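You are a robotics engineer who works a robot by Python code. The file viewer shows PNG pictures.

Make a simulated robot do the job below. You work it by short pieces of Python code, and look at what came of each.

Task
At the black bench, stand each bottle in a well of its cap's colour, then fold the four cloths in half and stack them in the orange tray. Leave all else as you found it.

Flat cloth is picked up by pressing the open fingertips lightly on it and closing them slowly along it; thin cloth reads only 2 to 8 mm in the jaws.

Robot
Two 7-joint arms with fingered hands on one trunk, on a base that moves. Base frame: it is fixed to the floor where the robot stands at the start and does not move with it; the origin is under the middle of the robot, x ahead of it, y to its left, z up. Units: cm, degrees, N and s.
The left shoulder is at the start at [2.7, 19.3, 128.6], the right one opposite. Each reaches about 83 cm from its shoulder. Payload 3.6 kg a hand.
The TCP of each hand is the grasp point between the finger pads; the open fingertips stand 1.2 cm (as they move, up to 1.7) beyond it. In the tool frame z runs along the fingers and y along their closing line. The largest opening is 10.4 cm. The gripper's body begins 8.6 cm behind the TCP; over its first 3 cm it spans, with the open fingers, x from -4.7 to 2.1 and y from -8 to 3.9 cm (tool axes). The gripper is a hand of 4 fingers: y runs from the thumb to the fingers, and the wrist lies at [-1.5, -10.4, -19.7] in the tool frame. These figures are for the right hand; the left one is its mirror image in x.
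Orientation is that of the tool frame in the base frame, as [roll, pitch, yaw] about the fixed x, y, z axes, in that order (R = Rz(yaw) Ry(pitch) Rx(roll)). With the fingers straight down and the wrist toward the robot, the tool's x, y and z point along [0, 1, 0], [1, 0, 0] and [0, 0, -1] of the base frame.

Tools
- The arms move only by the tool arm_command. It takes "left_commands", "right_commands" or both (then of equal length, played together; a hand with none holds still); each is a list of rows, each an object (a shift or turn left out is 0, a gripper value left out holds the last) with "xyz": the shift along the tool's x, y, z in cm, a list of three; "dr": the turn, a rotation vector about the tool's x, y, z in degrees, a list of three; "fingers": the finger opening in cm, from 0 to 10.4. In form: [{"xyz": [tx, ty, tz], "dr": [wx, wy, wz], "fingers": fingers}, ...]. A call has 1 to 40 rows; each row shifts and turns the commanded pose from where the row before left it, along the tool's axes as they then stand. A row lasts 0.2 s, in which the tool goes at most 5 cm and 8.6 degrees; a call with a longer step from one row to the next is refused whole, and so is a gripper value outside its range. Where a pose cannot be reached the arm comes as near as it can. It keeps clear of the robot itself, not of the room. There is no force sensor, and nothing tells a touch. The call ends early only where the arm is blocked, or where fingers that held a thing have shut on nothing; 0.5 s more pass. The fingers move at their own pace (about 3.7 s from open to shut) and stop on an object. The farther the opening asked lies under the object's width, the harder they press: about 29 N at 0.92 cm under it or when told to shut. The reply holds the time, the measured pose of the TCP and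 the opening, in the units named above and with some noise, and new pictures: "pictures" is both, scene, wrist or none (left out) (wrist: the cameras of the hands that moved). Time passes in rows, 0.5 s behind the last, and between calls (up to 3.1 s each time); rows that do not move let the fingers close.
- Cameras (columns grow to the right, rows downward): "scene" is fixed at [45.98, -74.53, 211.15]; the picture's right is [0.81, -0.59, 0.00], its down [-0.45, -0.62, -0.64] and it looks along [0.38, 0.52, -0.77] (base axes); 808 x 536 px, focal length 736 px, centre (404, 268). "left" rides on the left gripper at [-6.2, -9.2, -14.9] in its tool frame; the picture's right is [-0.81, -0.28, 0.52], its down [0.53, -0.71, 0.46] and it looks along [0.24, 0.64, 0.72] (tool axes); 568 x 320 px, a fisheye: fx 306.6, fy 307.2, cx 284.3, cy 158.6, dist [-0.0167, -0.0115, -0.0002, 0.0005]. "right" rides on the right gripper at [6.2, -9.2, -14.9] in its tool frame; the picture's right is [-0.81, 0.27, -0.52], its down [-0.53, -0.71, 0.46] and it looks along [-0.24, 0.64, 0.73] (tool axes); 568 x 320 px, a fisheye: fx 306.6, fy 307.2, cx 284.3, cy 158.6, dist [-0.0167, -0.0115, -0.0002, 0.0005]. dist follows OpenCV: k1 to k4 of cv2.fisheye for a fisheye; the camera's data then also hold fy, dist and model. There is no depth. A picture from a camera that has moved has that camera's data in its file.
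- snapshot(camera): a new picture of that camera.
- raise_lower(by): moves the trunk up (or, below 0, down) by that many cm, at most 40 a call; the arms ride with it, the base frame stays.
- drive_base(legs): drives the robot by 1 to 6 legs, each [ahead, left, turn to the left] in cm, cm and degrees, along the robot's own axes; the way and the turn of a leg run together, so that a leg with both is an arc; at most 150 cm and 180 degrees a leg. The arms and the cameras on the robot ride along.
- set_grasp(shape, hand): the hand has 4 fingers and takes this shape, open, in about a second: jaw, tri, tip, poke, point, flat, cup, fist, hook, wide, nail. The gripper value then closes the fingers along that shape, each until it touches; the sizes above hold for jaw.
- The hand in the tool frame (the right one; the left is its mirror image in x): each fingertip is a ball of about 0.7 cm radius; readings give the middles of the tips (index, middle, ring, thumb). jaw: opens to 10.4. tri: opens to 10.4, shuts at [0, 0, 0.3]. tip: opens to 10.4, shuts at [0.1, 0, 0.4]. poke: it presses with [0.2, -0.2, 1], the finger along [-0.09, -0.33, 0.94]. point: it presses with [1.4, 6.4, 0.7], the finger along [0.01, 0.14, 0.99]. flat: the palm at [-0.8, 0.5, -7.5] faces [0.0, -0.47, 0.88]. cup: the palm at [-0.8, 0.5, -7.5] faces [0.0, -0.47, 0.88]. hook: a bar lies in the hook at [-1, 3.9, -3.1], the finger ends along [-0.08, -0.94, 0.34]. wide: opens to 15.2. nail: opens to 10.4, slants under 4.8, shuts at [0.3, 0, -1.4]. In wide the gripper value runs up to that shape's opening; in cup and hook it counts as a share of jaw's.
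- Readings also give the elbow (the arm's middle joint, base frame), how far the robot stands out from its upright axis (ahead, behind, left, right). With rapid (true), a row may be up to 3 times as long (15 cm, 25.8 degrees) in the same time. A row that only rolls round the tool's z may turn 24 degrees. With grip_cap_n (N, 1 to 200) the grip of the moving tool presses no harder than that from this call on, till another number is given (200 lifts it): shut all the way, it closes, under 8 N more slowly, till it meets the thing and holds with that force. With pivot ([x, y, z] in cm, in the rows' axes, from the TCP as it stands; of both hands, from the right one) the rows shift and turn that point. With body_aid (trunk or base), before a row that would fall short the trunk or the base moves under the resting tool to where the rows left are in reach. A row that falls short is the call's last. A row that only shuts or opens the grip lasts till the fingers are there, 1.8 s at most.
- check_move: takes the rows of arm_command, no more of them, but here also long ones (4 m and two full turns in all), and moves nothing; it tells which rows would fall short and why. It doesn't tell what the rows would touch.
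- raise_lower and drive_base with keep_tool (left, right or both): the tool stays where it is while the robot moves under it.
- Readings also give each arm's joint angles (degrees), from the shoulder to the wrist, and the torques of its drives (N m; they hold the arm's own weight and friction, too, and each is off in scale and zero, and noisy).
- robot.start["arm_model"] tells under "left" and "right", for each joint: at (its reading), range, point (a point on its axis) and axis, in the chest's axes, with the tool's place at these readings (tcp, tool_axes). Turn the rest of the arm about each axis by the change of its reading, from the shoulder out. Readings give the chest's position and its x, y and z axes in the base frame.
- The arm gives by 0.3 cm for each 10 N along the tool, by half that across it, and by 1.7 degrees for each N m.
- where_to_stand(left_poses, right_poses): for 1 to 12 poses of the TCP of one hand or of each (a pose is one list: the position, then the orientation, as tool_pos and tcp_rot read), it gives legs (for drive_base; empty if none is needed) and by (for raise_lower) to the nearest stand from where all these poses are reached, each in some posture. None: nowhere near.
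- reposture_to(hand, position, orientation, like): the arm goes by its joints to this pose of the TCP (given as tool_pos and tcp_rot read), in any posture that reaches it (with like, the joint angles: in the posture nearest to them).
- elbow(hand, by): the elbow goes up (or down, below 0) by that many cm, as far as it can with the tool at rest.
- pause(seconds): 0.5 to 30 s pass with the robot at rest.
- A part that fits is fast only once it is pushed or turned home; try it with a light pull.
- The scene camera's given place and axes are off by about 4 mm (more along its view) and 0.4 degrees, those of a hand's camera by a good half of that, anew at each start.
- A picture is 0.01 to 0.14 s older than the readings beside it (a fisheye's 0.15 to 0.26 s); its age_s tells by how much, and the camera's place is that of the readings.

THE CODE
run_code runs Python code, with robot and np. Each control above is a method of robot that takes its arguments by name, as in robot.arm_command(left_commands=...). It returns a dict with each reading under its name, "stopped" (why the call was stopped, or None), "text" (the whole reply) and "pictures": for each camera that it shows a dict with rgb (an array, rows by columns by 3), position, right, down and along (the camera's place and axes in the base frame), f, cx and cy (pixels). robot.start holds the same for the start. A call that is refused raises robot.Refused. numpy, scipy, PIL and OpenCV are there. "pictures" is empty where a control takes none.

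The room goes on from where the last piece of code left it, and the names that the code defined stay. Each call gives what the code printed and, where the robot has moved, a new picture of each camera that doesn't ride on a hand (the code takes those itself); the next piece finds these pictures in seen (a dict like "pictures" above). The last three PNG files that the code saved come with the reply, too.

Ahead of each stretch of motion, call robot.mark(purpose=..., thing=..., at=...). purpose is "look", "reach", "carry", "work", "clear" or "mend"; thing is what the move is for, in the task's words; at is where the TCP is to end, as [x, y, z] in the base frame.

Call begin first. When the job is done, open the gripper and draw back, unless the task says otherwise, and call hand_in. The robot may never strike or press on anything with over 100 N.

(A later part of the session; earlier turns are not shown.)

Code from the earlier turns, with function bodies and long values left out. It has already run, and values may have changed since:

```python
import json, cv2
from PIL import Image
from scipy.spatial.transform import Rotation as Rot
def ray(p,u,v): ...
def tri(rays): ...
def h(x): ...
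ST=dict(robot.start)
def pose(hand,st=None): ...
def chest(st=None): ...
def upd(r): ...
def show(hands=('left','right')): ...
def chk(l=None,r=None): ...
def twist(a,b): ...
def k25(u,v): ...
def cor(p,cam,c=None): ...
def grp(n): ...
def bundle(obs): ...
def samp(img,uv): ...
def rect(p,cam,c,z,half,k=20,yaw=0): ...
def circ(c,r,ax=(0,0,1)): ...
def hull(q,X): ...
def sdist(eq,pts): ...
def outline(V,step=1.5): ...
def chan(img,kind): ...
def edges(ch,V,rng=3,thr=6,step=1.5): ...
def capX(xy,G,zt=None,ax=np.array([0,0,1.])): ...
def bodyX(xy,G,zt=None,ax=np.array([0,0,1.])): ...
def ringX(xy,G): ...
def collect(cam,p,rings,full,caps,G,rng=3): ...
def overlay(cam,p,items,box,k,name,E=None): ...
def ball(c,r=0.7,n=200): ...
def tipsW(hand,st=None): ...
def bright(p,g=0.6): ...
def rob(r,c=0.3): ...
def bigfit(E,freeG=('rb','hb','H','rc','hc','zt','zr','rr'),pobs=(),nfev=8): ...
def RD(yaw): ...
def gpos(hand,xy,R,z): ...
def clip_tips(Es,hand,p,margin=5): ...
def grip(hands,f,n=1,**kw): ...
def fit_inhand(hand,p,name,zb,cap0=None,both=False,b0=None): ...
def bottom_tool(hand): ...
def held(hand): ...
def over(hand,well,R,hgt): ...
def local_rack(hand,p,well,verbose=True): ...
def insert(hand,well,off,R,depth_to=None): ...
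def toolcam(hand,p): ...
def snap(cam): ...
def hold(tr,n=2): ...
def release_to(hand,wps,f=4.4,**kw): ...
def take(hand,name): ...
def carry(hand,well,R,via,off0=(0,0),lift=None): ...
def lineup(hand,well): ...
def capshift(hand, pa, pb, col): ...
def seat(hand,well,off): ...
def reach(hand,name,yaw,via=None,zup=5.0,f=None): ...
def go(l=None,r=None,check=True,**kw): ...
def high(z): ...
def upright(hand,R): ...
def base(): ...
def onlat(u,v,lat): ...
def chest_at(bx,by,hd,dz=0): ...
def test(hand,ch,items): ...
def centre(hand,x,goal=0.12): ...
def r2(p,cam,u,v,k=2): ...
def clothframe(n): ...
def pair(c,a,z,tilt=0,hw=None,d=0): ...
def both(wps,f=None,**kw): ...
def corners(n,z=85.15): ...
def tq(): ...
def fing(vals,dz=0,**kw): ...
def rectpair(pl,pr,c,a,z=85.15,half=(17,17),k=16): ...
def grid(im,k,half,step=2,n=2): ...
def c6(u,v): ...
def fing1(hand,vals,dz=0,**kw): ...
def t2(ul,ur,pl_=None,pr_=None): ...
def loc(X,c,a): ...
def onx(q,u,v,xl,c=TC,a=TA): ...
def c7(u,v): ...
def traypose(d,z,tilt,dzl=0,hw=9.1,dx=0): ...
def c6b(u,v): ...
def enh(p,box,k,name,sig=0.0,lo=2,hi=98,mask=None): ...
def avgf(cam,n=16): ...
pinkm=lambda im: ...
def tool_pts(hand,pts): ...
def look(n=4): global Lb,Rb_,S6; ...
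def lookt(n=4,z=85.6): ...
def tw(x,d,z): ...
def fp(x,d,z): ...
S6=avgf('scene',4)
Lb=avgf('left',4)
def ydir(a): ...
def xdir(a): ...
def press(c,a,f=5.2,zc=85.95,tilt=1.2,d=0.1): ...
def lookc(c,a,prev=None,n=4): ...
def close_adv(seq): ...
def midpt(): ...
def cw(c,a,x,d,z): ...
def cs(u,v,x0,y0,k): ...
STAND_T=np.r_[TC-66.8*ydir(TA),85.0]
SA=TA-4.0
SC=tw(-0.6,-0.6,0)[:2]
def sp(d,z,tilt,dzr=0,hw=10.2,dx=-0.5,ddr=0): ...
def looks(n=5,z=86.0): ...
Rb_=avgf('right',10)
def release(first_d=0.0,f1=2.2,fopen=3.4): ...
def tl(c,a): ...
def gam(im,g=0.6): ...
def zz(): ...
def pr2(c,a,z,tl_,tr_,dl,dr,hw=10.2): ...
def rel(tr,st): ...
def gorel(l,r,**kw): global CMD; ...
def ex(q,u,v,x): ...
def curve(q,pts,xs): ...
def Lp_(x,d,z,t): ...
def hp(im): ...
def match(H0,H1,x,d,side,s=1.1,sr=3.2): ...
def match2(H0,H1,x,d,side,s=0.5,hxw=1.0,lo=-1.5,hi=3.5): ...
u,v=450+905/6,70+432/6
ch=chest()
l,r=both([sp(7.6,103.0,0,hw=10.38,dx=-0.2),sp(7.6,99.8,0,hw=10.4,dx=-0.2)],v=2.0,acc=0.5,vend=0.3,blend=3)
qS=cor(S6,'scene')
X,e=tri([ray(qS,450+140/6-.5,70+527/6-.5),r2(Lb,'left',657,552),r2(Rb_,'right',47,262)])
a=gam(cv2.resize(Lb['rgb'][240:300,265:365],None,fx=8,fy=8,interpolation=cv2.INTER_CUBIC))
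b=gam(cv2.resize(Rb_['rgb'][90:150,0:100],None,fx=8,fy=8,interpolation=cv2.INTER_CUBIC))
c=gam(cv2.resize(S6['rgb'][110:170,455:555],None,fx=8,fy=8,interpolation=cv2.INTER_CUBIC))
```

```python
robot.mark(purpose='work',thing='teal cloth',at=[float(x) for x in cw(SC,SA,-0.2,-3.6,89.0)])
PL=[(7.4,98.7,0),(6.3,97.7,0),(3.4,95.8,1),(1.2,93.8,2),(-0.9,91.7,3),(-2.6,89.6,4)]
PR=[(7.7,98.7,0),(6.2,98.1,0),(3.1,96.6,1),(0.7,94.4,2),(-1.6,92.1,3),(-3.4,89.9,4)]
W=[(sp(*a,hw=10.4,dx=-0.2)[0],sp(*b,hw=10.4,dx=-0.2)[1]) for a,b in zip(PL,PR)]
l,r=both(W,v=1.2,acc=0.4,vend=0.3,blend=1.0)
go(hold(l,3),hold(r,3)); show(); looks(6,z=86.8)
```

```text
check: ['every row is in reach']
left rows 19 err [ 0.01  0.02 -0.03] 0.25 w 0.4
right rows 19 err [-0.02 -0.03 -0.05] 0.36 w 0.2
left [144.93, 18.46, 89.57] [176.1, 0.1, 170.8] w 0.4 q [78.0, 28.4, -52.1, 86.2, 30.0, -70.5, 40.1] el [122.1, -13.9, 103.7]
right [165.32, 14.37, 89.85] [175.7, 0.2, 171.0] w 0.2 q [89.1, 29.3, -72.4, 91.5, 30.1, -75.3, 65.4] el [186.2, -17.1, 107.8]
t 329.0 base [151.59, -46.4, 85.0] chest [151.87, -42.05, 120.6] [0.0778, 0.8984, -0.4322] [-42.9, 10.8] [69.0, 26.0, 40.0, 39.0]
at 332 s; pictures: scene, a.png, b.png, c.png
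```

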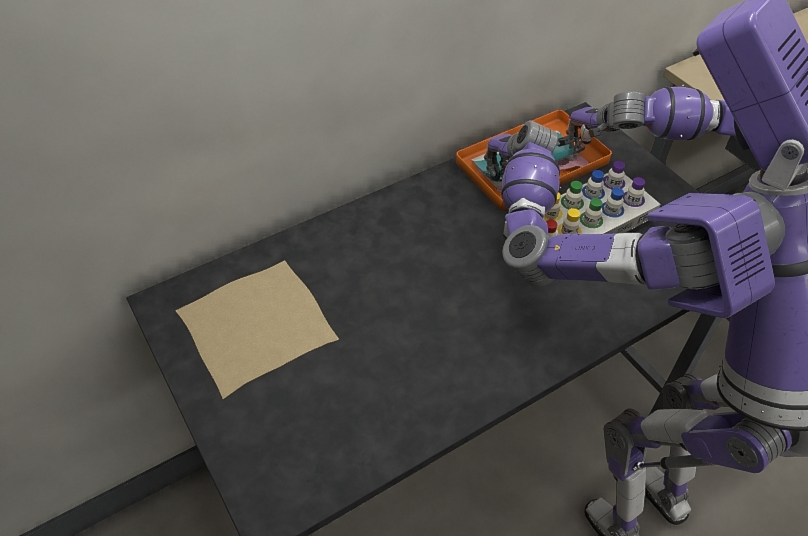

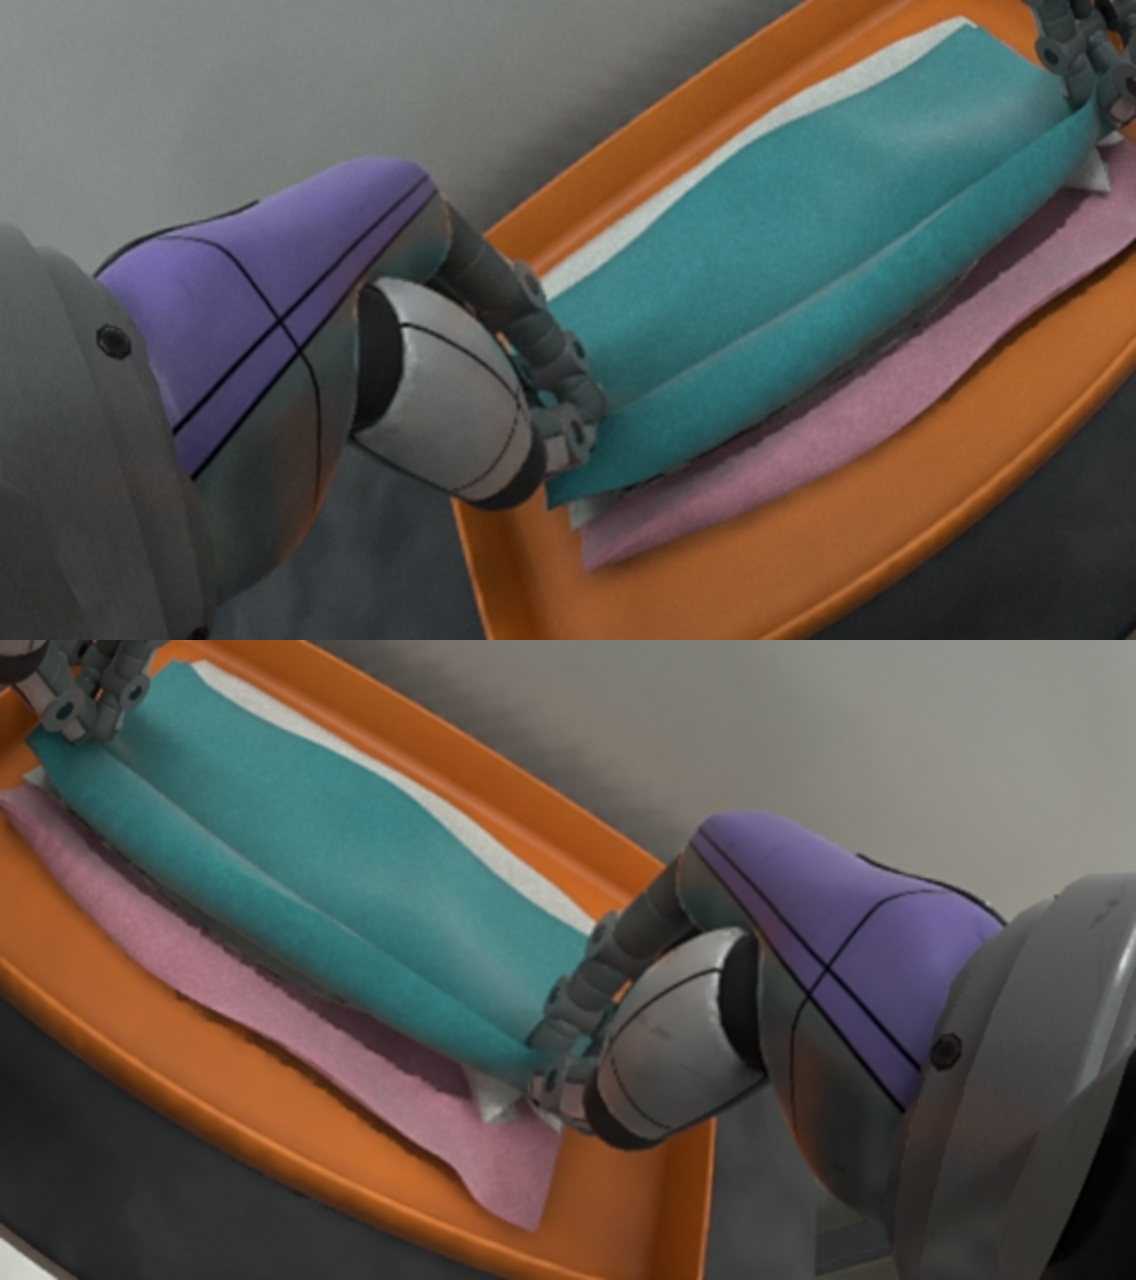

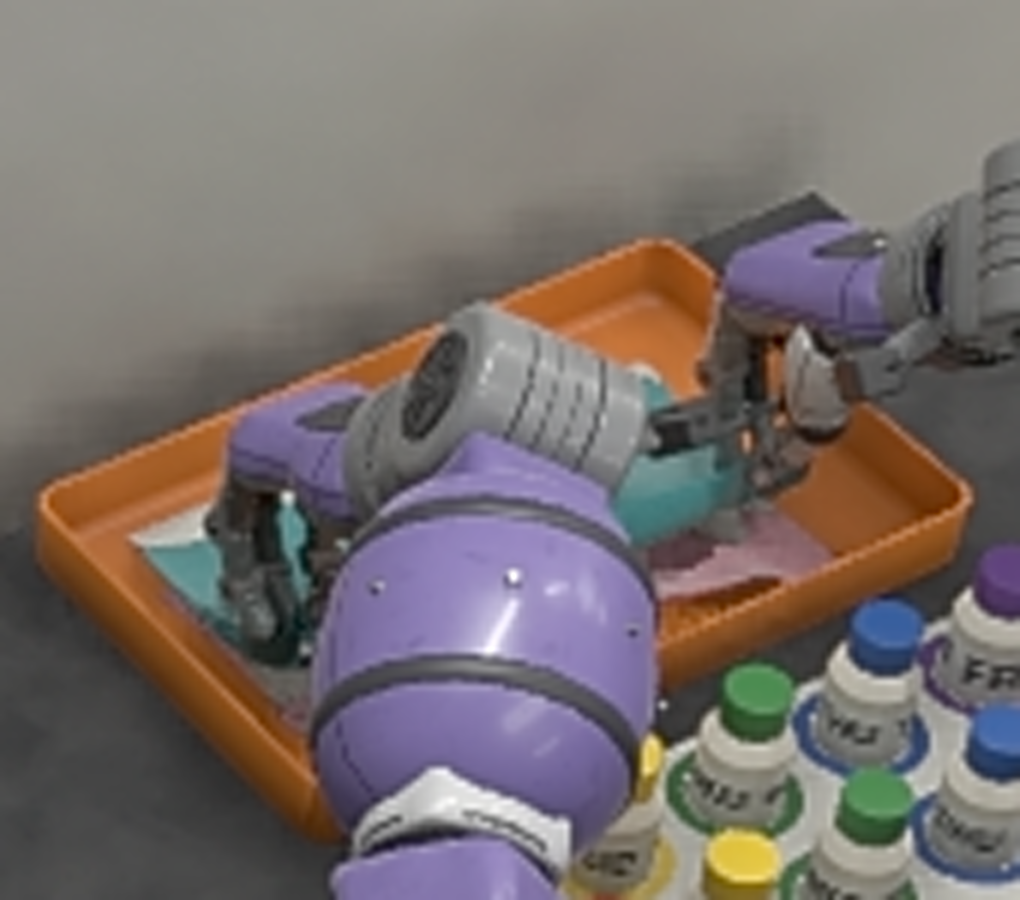

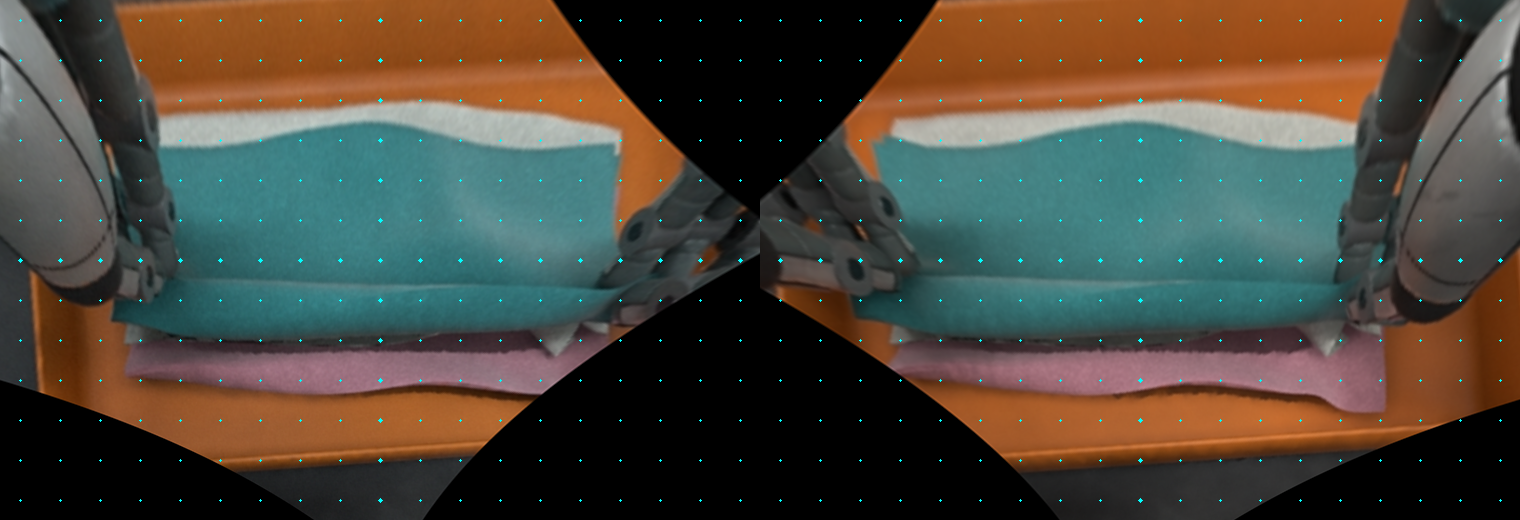

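```python
W=[(sp(-3.7,88.6,2,hw=10.4,dx=-0.2)[0],sp(-4.4,89.0,2,hw=10.4,dx=-0.2)[1]),(sp(-4.3,88.0,1,hw=10.4,dx=-0.2)[0],sp(-5.0,88.4,1,hw=10.4,dx=-0.2)[1])]
l,r=both(W,v=0.9,acc=0.4,vend=0.3,blend=0.5)
go(hold(l,1),hold(r,1))
robot.mark(purpose='clear',thing='teal cloth',at=[float(x) for x in np.r_[np.array(STAND_T[:2])+60*ydir(-5),100.5]])
pl,Rl=pose('left'); pr,Rr=pose('right'); bo,bR=base(); hd=ST['robot x, y, heading'][2]
Lp,Rp=pair((bo+bR@np.array([60,0,0]))[:2],hd-90,100.5)
up=np.r_[-0.5*ydir(SA),4.5]
l,r=both([((pl+up,Rl),(pr+up,Rr)),(Lp,Rp)],v=4,acc=1.0,blend=2)
l=[[pl,Rl,2.2]]+l; r=[[pr,Rr,2.2]]+r; l[5][2]=r[5][2]=5.2
go(hold(l,2),hold(r,2)); show(); looks(6,z=86.8)
```

```text
check: ['every row is in reach']
left rows 6 err [-0.01  0.    0.02] 0.32 w 0.4
right rows 6 err [-0.02  0.07 -0.03] 0.22 w 0.2
check: ['every row is in reach']
left rows 11 err [ 0.02 -0.07 -0.03] 0.58 w 5.02
right rows 11 err [0.06 0.02 0.07] 0.47 w 5.18
left [146.68, 14.19, 100.47] [179.5, -0.3, 175.0] w 5.02 q [87.5, 27.1, -49.5, 97.8, 35.7, -93.8, 47.1] el [122.9, -11.3, 107.8]
right [167.04, 12.5, 100.57] [-179.7, -0.2, 174.7] w 5.18 q [98.7, 33.5, -65.5, 97.2, 46.5, -85.8, 55.9] el [188.5, -16.6, 112.9]
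t 340.0 base [151.59, -46.4, 85.0] chest [151.88, -42.05, 120.59] [0.0778, 0.8984, -0.4322] [-42.9, 10.8] [67.0, 26.0, 39.0, 42.0]
at 340 s; pictures: scene, a.png, b.png, c.png
```

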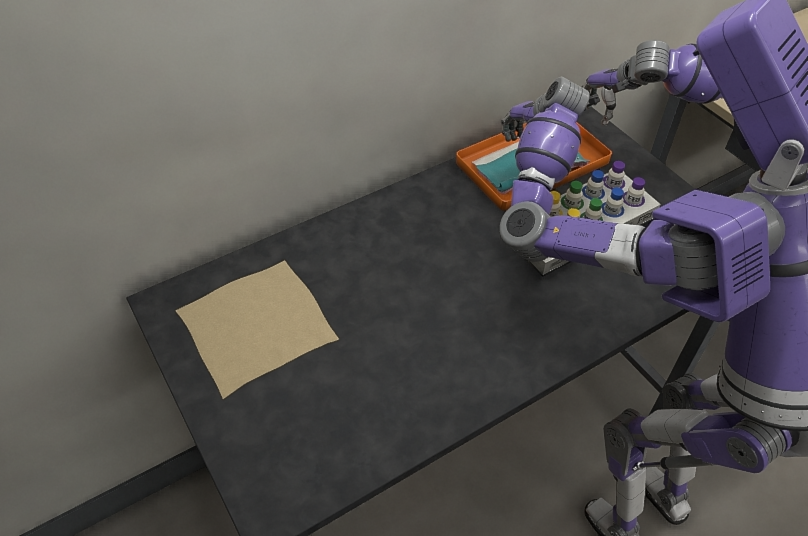

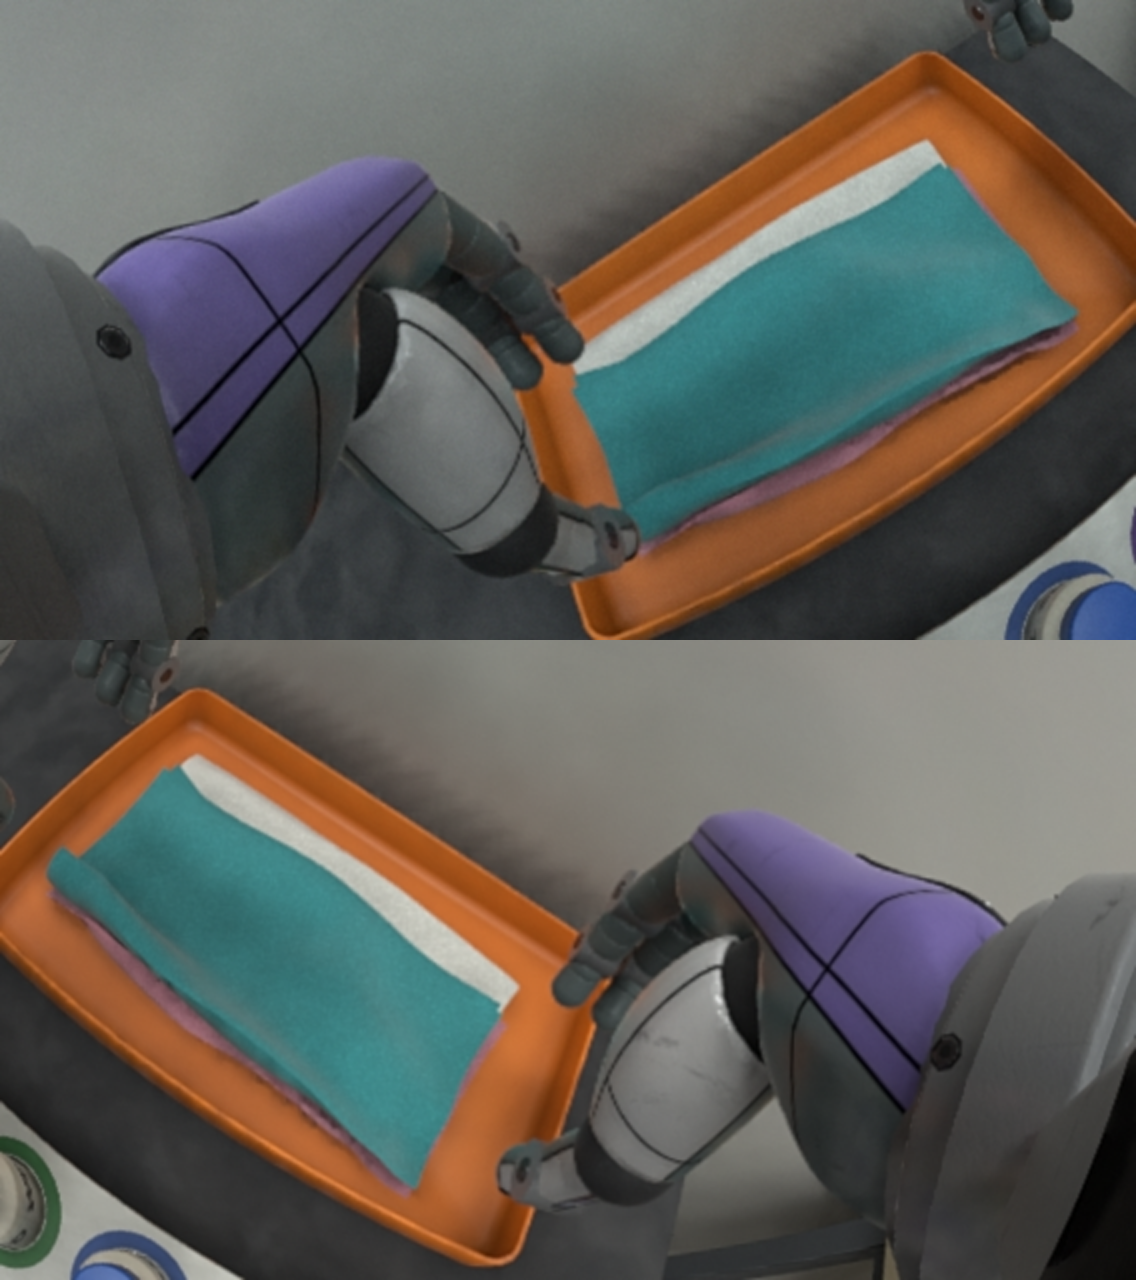

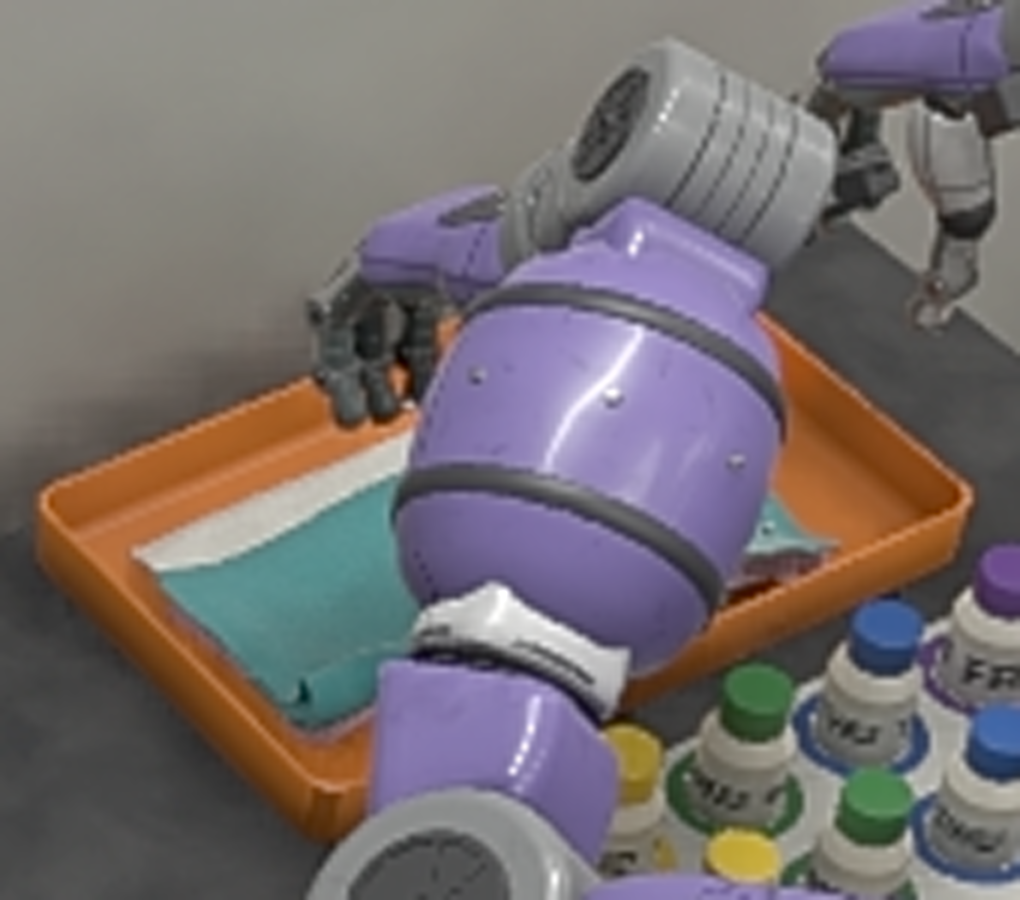

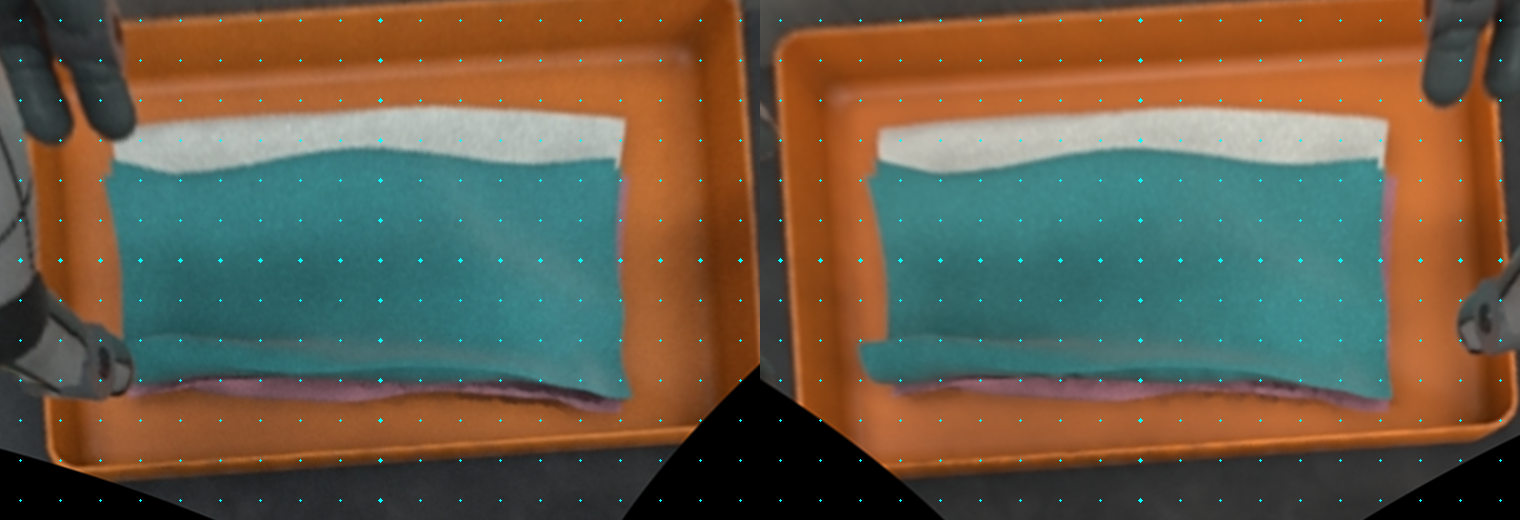

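```python
qS=cor(S6,'scene')
X,e=tri([ray(qS,450+303/6-.5,70+680/6-.5),r2(Rb_,'right',62,208)]); print('lip',np.round(loc(X,SC,SA),2),e)
for n,a,b in[('far right',(941,165),(498,363)),('fold right',(1076,315),(416,549)),('far left',(574,388),(165,130))]:
    X,e=t2(a,b); print(n,np.round(loc(X,SC,SA),2),e)
cN,aN=clothframe('tan'); cN=cN+0.35*xdir(aN)
tgt=np.r_[cN-62*ydir(aN)+10*xdir(aN),90+aN]; print(tgt)
cur=ST['robot x, y, heading']
# test reach: express the target poses relative to the present stand
def tostand(p,R,tgt,cur):
    dth=np.radians(cur[2]-tgt[2]); Rz=Rot.from_euler('z',dth).as_matrix()
    return Rz@(p-np.r_[tgt[:2],0])+np.r_[cur[:2],0],Rz@R
ch=chest()
for hd,i in(('left',0),('right',1)):
    test(hd,ch,[(str((d,z)),*tostand(*pair(cN,aN,z,1,d=d)[i],tgt,cur)) for d,z in[(0,95),(0,86),(-2,86),(-2,103)]])
```

```text
lip [-12.86  -4.83  88.34] [0.0, 0.0]
far right [11.8   5.05 86.68] [0.07, 0.07]
fold right [12.83 -6.66 85.86] [0.01, 0.01]
far left [-13.75   4.38  86.43] [0.06, 0.06]
[ 81.4  -45.52  86.1 ]
  left (0, 95) z=95 err=0.00 q=[ 80  39 -46  93  39 -79  38] elbow=[117. -15. 106.]
  left (0, 86) z=86 err=0.00 q=[ 72  37 -49  88  33 -67  39] elbow=[118. -17. 103.]
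  left (-2, 86) z=86 err=0.00 q=[ 70  40 -48  93  32 -69  41] elbow=[116. -18. 103.]
  left (-2, 103) z=103 err=0.00 q=[ 87  40 -43 100  45 -90  38] elbow=[116. -14. 109.]
  right (0, 95) z=95 err=0.00 q=[ 97  17 -72  84  37 -81  62] elbow=[180. -13. 111.]
  right (0, 86) z=86 err=0.00 q=[ 89  16 -76  78  30 -72  64] elbow=[179. -15. 107.]
  right (-2, 86) z=86 err=0.00 q=[ 88  18 -76  84  29 -75  67] elbow=[180. -15. 106.]
  right (-2, 103) z=103 err=0.00 q=[103  18 -67  90  43 -92  62] elbow=[181. -13. 114.]
at 340 s; pictures: none, as the robot has not moved
```

```python
robot.mark(purpose='reach',thing='tan cloth',at=[float(cN[0]),float(cN[1]),86.0])
o=upd(robot.drive_base(legs=[twist(cur,tgt)])); print(o['stopped']); show()
imN=lookc(cN,aN,n=12); REF0=rectpair(Lb,Rb_,cN,aN,k=18)
```

```text
None
left [76.27, 14.35, 100.4] [179.6, -0.2, 176.7] w 5.02 q [87.5, 27.1, -49.5, 97.8, 35.7, -93.7, 47.0] el [53.3, -11.9, 107.8]
right [96.65, 13.23, 100.51] [-179.7, -0.2, 176.4] w 5.18 q [98.7, 33.5, -65.6, 97.2, 46.5, -85.8, 56.0] el [119.0, -15.3, 112.9]
t 346.4 base [83.15, -46.13, 86.9] chest [83.16, -41.71, 120.59] [0.0508, 0.9002, -0.4324] [-42.9, 10.7] [67.0, 26.0, 39.0, 42.0]
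at 346 s; pictures: scene, a.png, c.png
```

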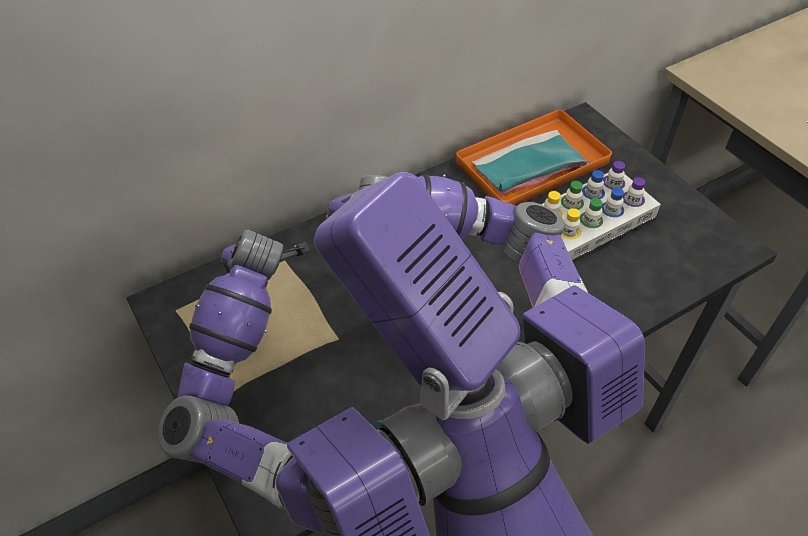

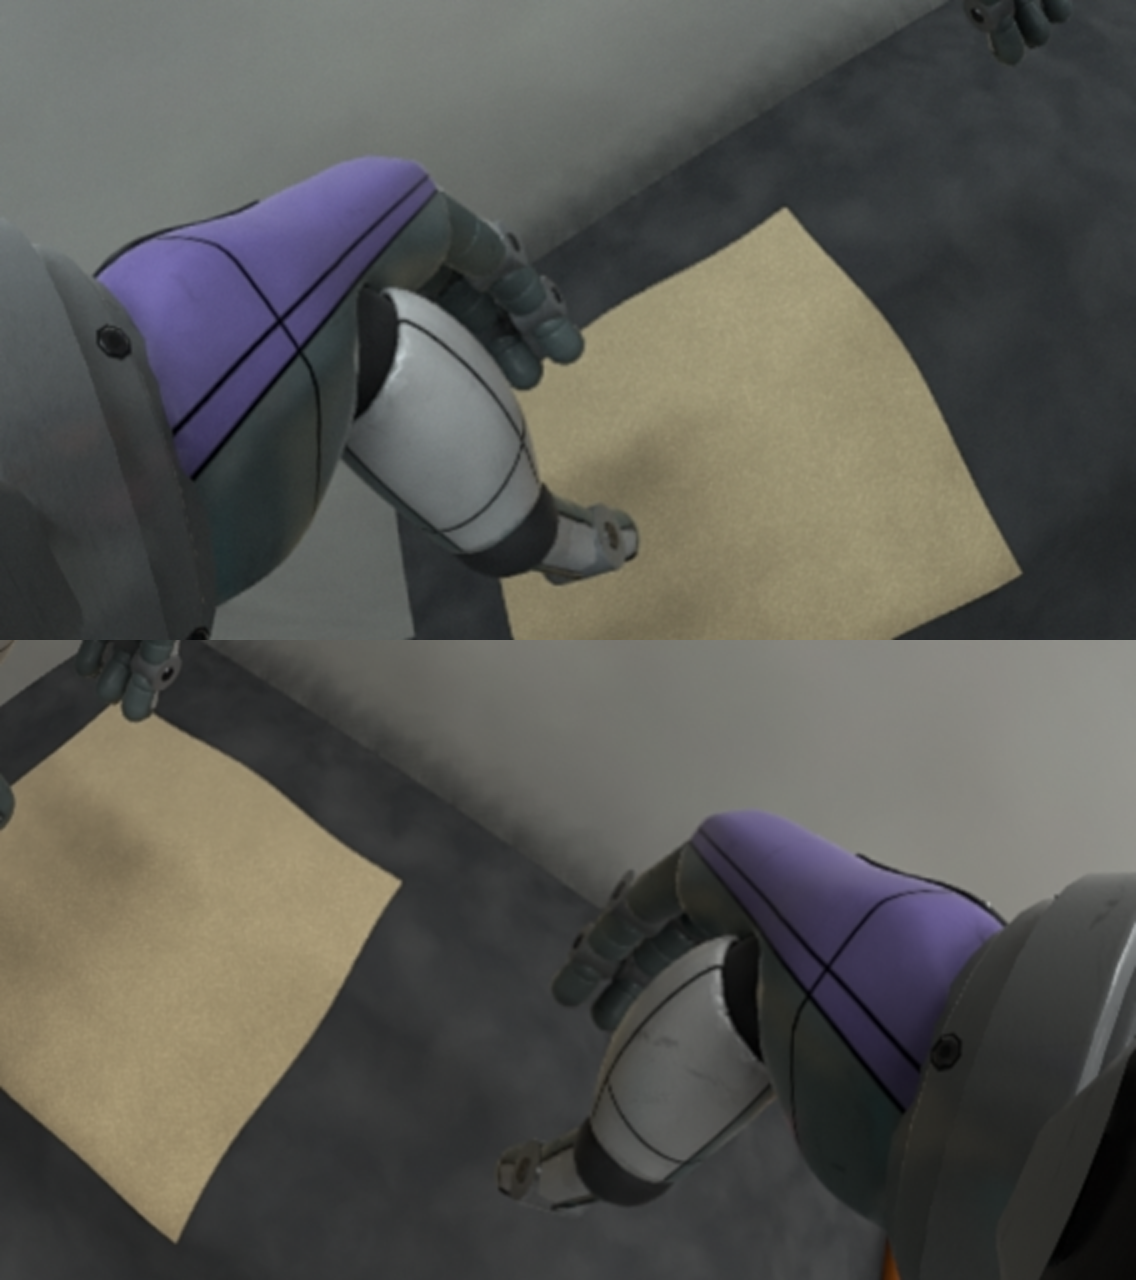

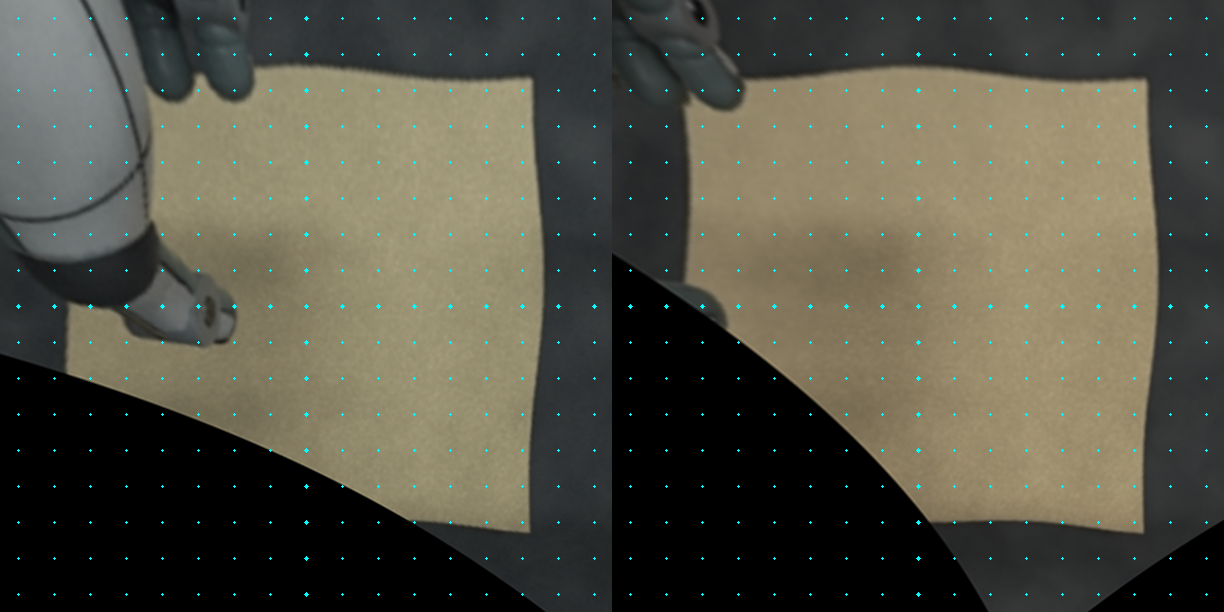

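```python
robot.mark(purpose='reach',thing='tan cloth',at=[float(x) for x in cw(cN,aN,0,0.25,86.05)])
P=lambda z,dl=0.2,dr=0.3,t1=1.3,t2_=0.9: pr2(cN,aN,z,t1,t2_,dl,dr)
l,r=both([P(92),P(86.8)],blend=4,vend=0.5,f=4.2)
for z in(86.35,86.03,86.03,86.03):
    a,b=P(z); l.append([*a,None]); r.append([*b,None])
go(l,r); CMD=P(86.03); tq(); tl(cN,aN)
imN=lookc(cN,aN,n=14); REF=rectpair(Lb,Rb_,cN,aN,k=18); zz()
```

```text
check: ['every row is in reach']
left rows 12 err [ 0.01 -0.01  0.27] 0.25 w 4.1
right rows 12 err [ 0.04 -0.02  0.22] 0.3 w 4.26
  left z 86.3 tq [13.98, 3.57, 4.69, 2.85, -0.04, 0.17, 0.06] tips [[-0.61, 2.7, 0.44], [1.1, 2.81, 0.45], [2.76, 2.92, -0.04], [-0.03, -2.91, 0.31]]
  right z 86.25 tq [13.9, -0.75, 4.39, 2.89, -0.17, 0.09, 0.19] tips [[0.67, 2.8, 0.36], [-1.1, 2.77, 0.36], [-2.84, 2.75, -0.02], [-0.02, -2.94, 0.27]]
left [[-9.59, 2.9, 85.92], [-11.3, 3.01, 85.92], [-12.96, 3.1, 86.42], [-10.16, -2.71, 85.92]]
right [[9.57, 3.09, 85.93], [11.34, 3.05, 85.92], [13.09, 3.03, 86.29], [10.25, -2.66, 85.94]]
at 349 s; pictures: scene, a.png, c.png, b.png
```

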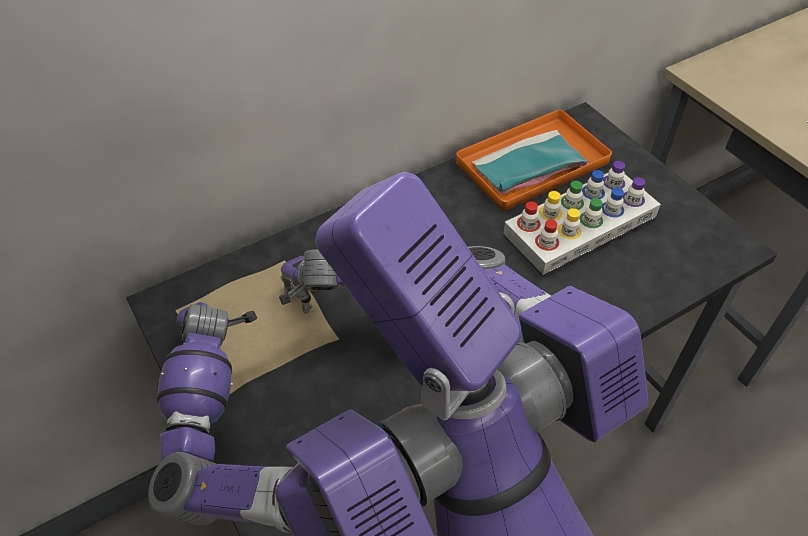

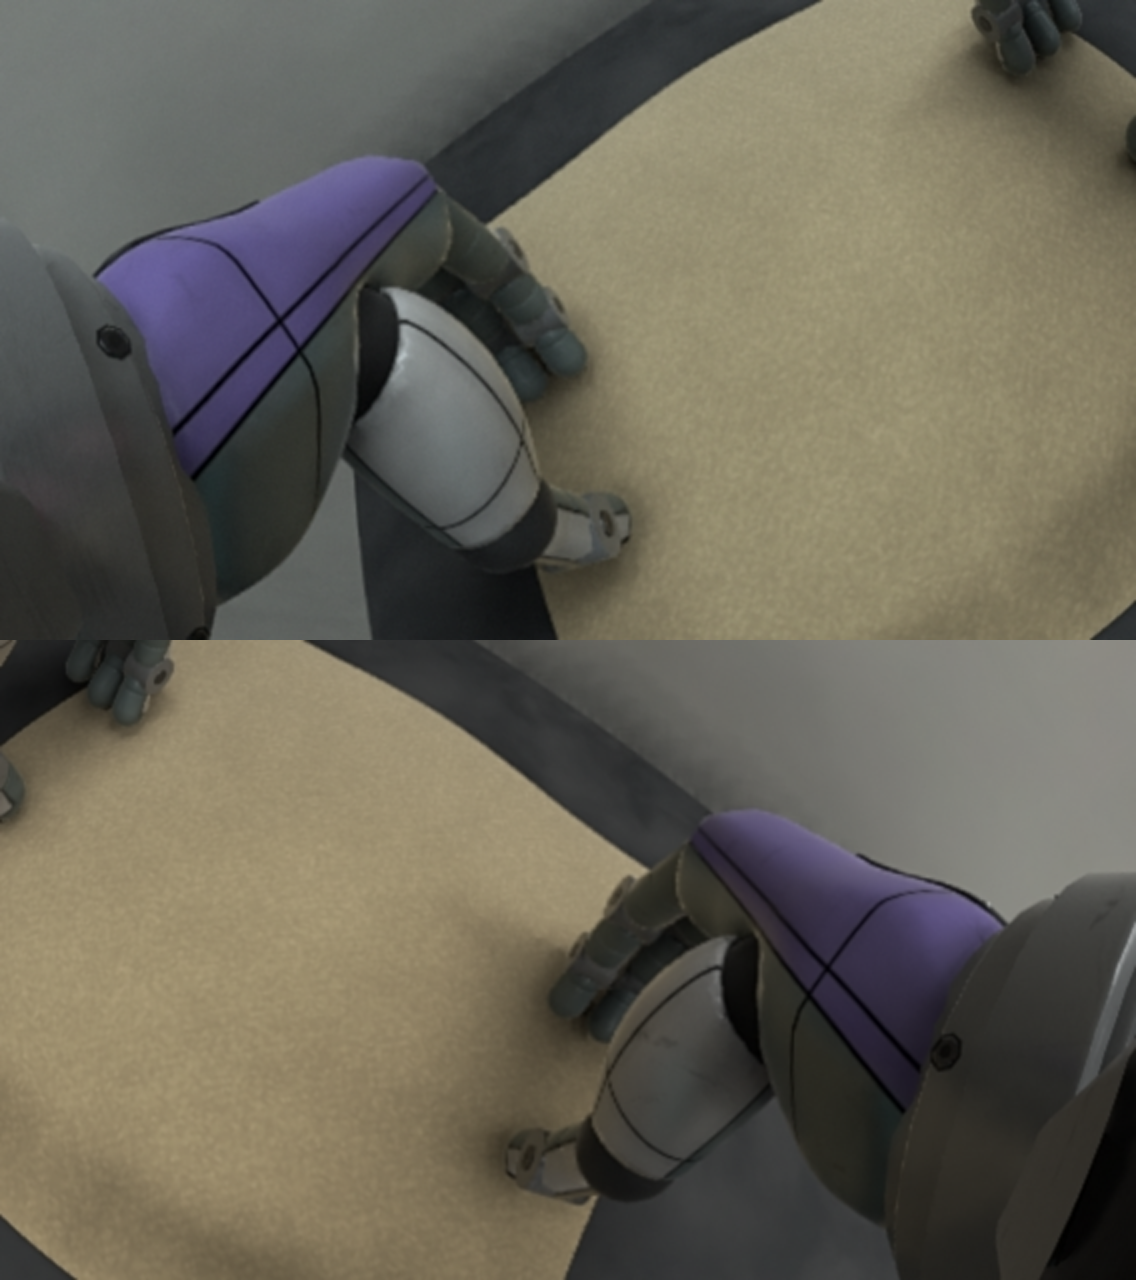

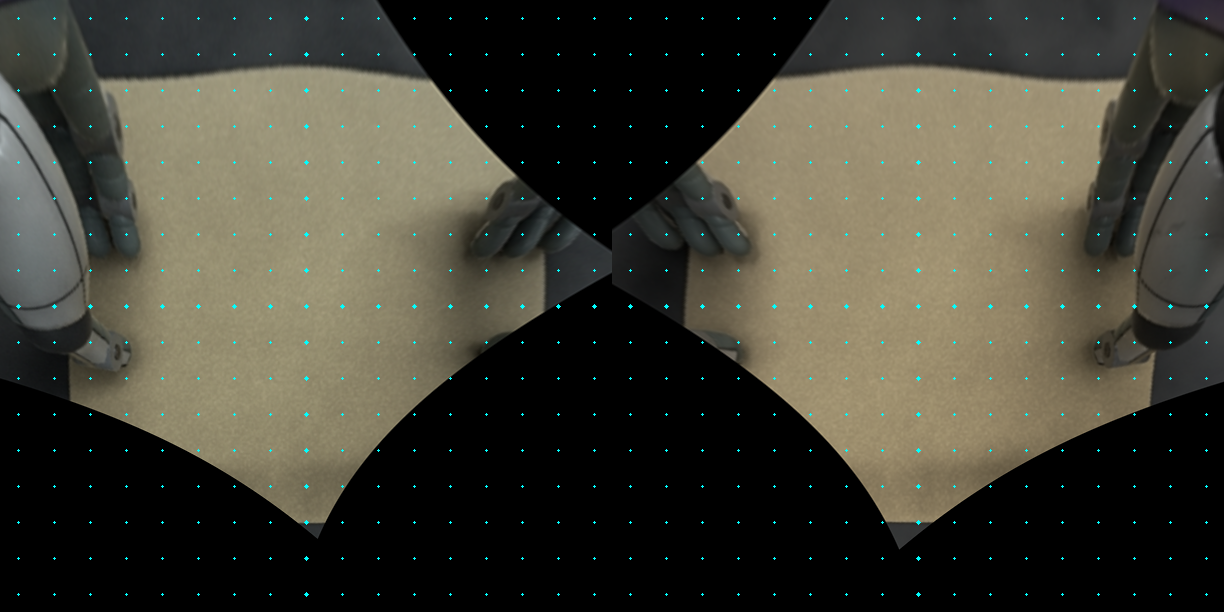

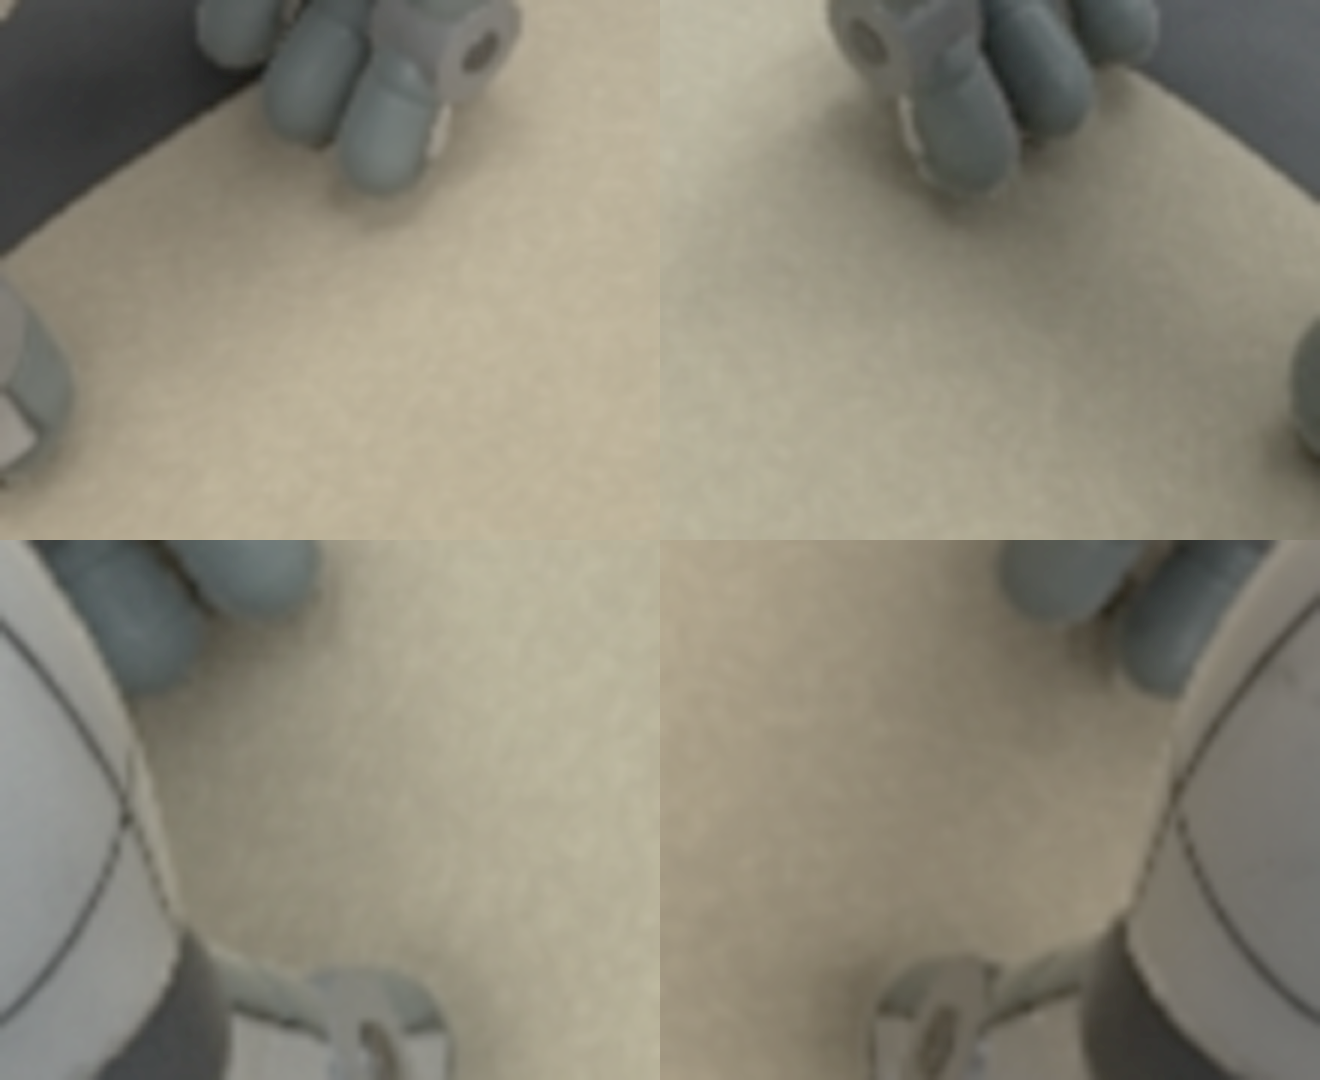

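```python
robot.mark(purpose='work',thing='tan cloth',at=[float(x) for x in cw(cN,aN,0,-0.65,86.05)])
l=[];r=[]
for i,f in enumerate([3.85,3.5,3.15,2.8,2.45,None,None,None]):
    b_=0.175*min(i+1,5)
    a,b=P(86.03,0.2-b_,0.3-b_); l.append([*a,f]); r.append([*b,f])
gorel(l,r); tq(); tl(cN,aN)
imN2=lookc(cN,aN,imN,n=12); zz()
```

```text
STOPPED: stopped in row 8 (right hand): the held thing left the tool; the commanded pose is now the measured one
stopped stopped in row 8 (right hand): the held thing left the tool; the commanded pose is now the measured one w 2.41 2.63 t 351.2
left err [0. 0. 0.]
right err [0. 0. 0.]
  left z 86.28 tq [13.49, 3.96, 4.96, 3.27, 0.03, 0.13, 0.05] tips [[-0.57, 1.94, 0.45], [1.1, 2.12, 0.41], [2.8, 2.05, 0.03], [0.01, -1.96, 0.33]]
  right z 86.3 tq [15.56, -0.78, 5.16, 3.04, -0.29, 0.06, 0.06] tips [[0.58, 1.92, 0.39], [-1.08, 1.99, 0.44], [-2.82, 2.01, 0.06], [-0.04, -2.31, 0.38]]
left [[-9.6, 1.35, 85.88], [-11.27, 1.53, 85.93], [-12.97, 1.45, 86.31], [-10.17, -2.55, 85.9]]
right [[9.7, 1.4, 85.95], [11.36, 1.47, 85.9], [13.1, 1.48, 86.28], [10.31, -2.83, 85.88]]
at 351 s; pictures: scene, a.png, c.png, b.png
```

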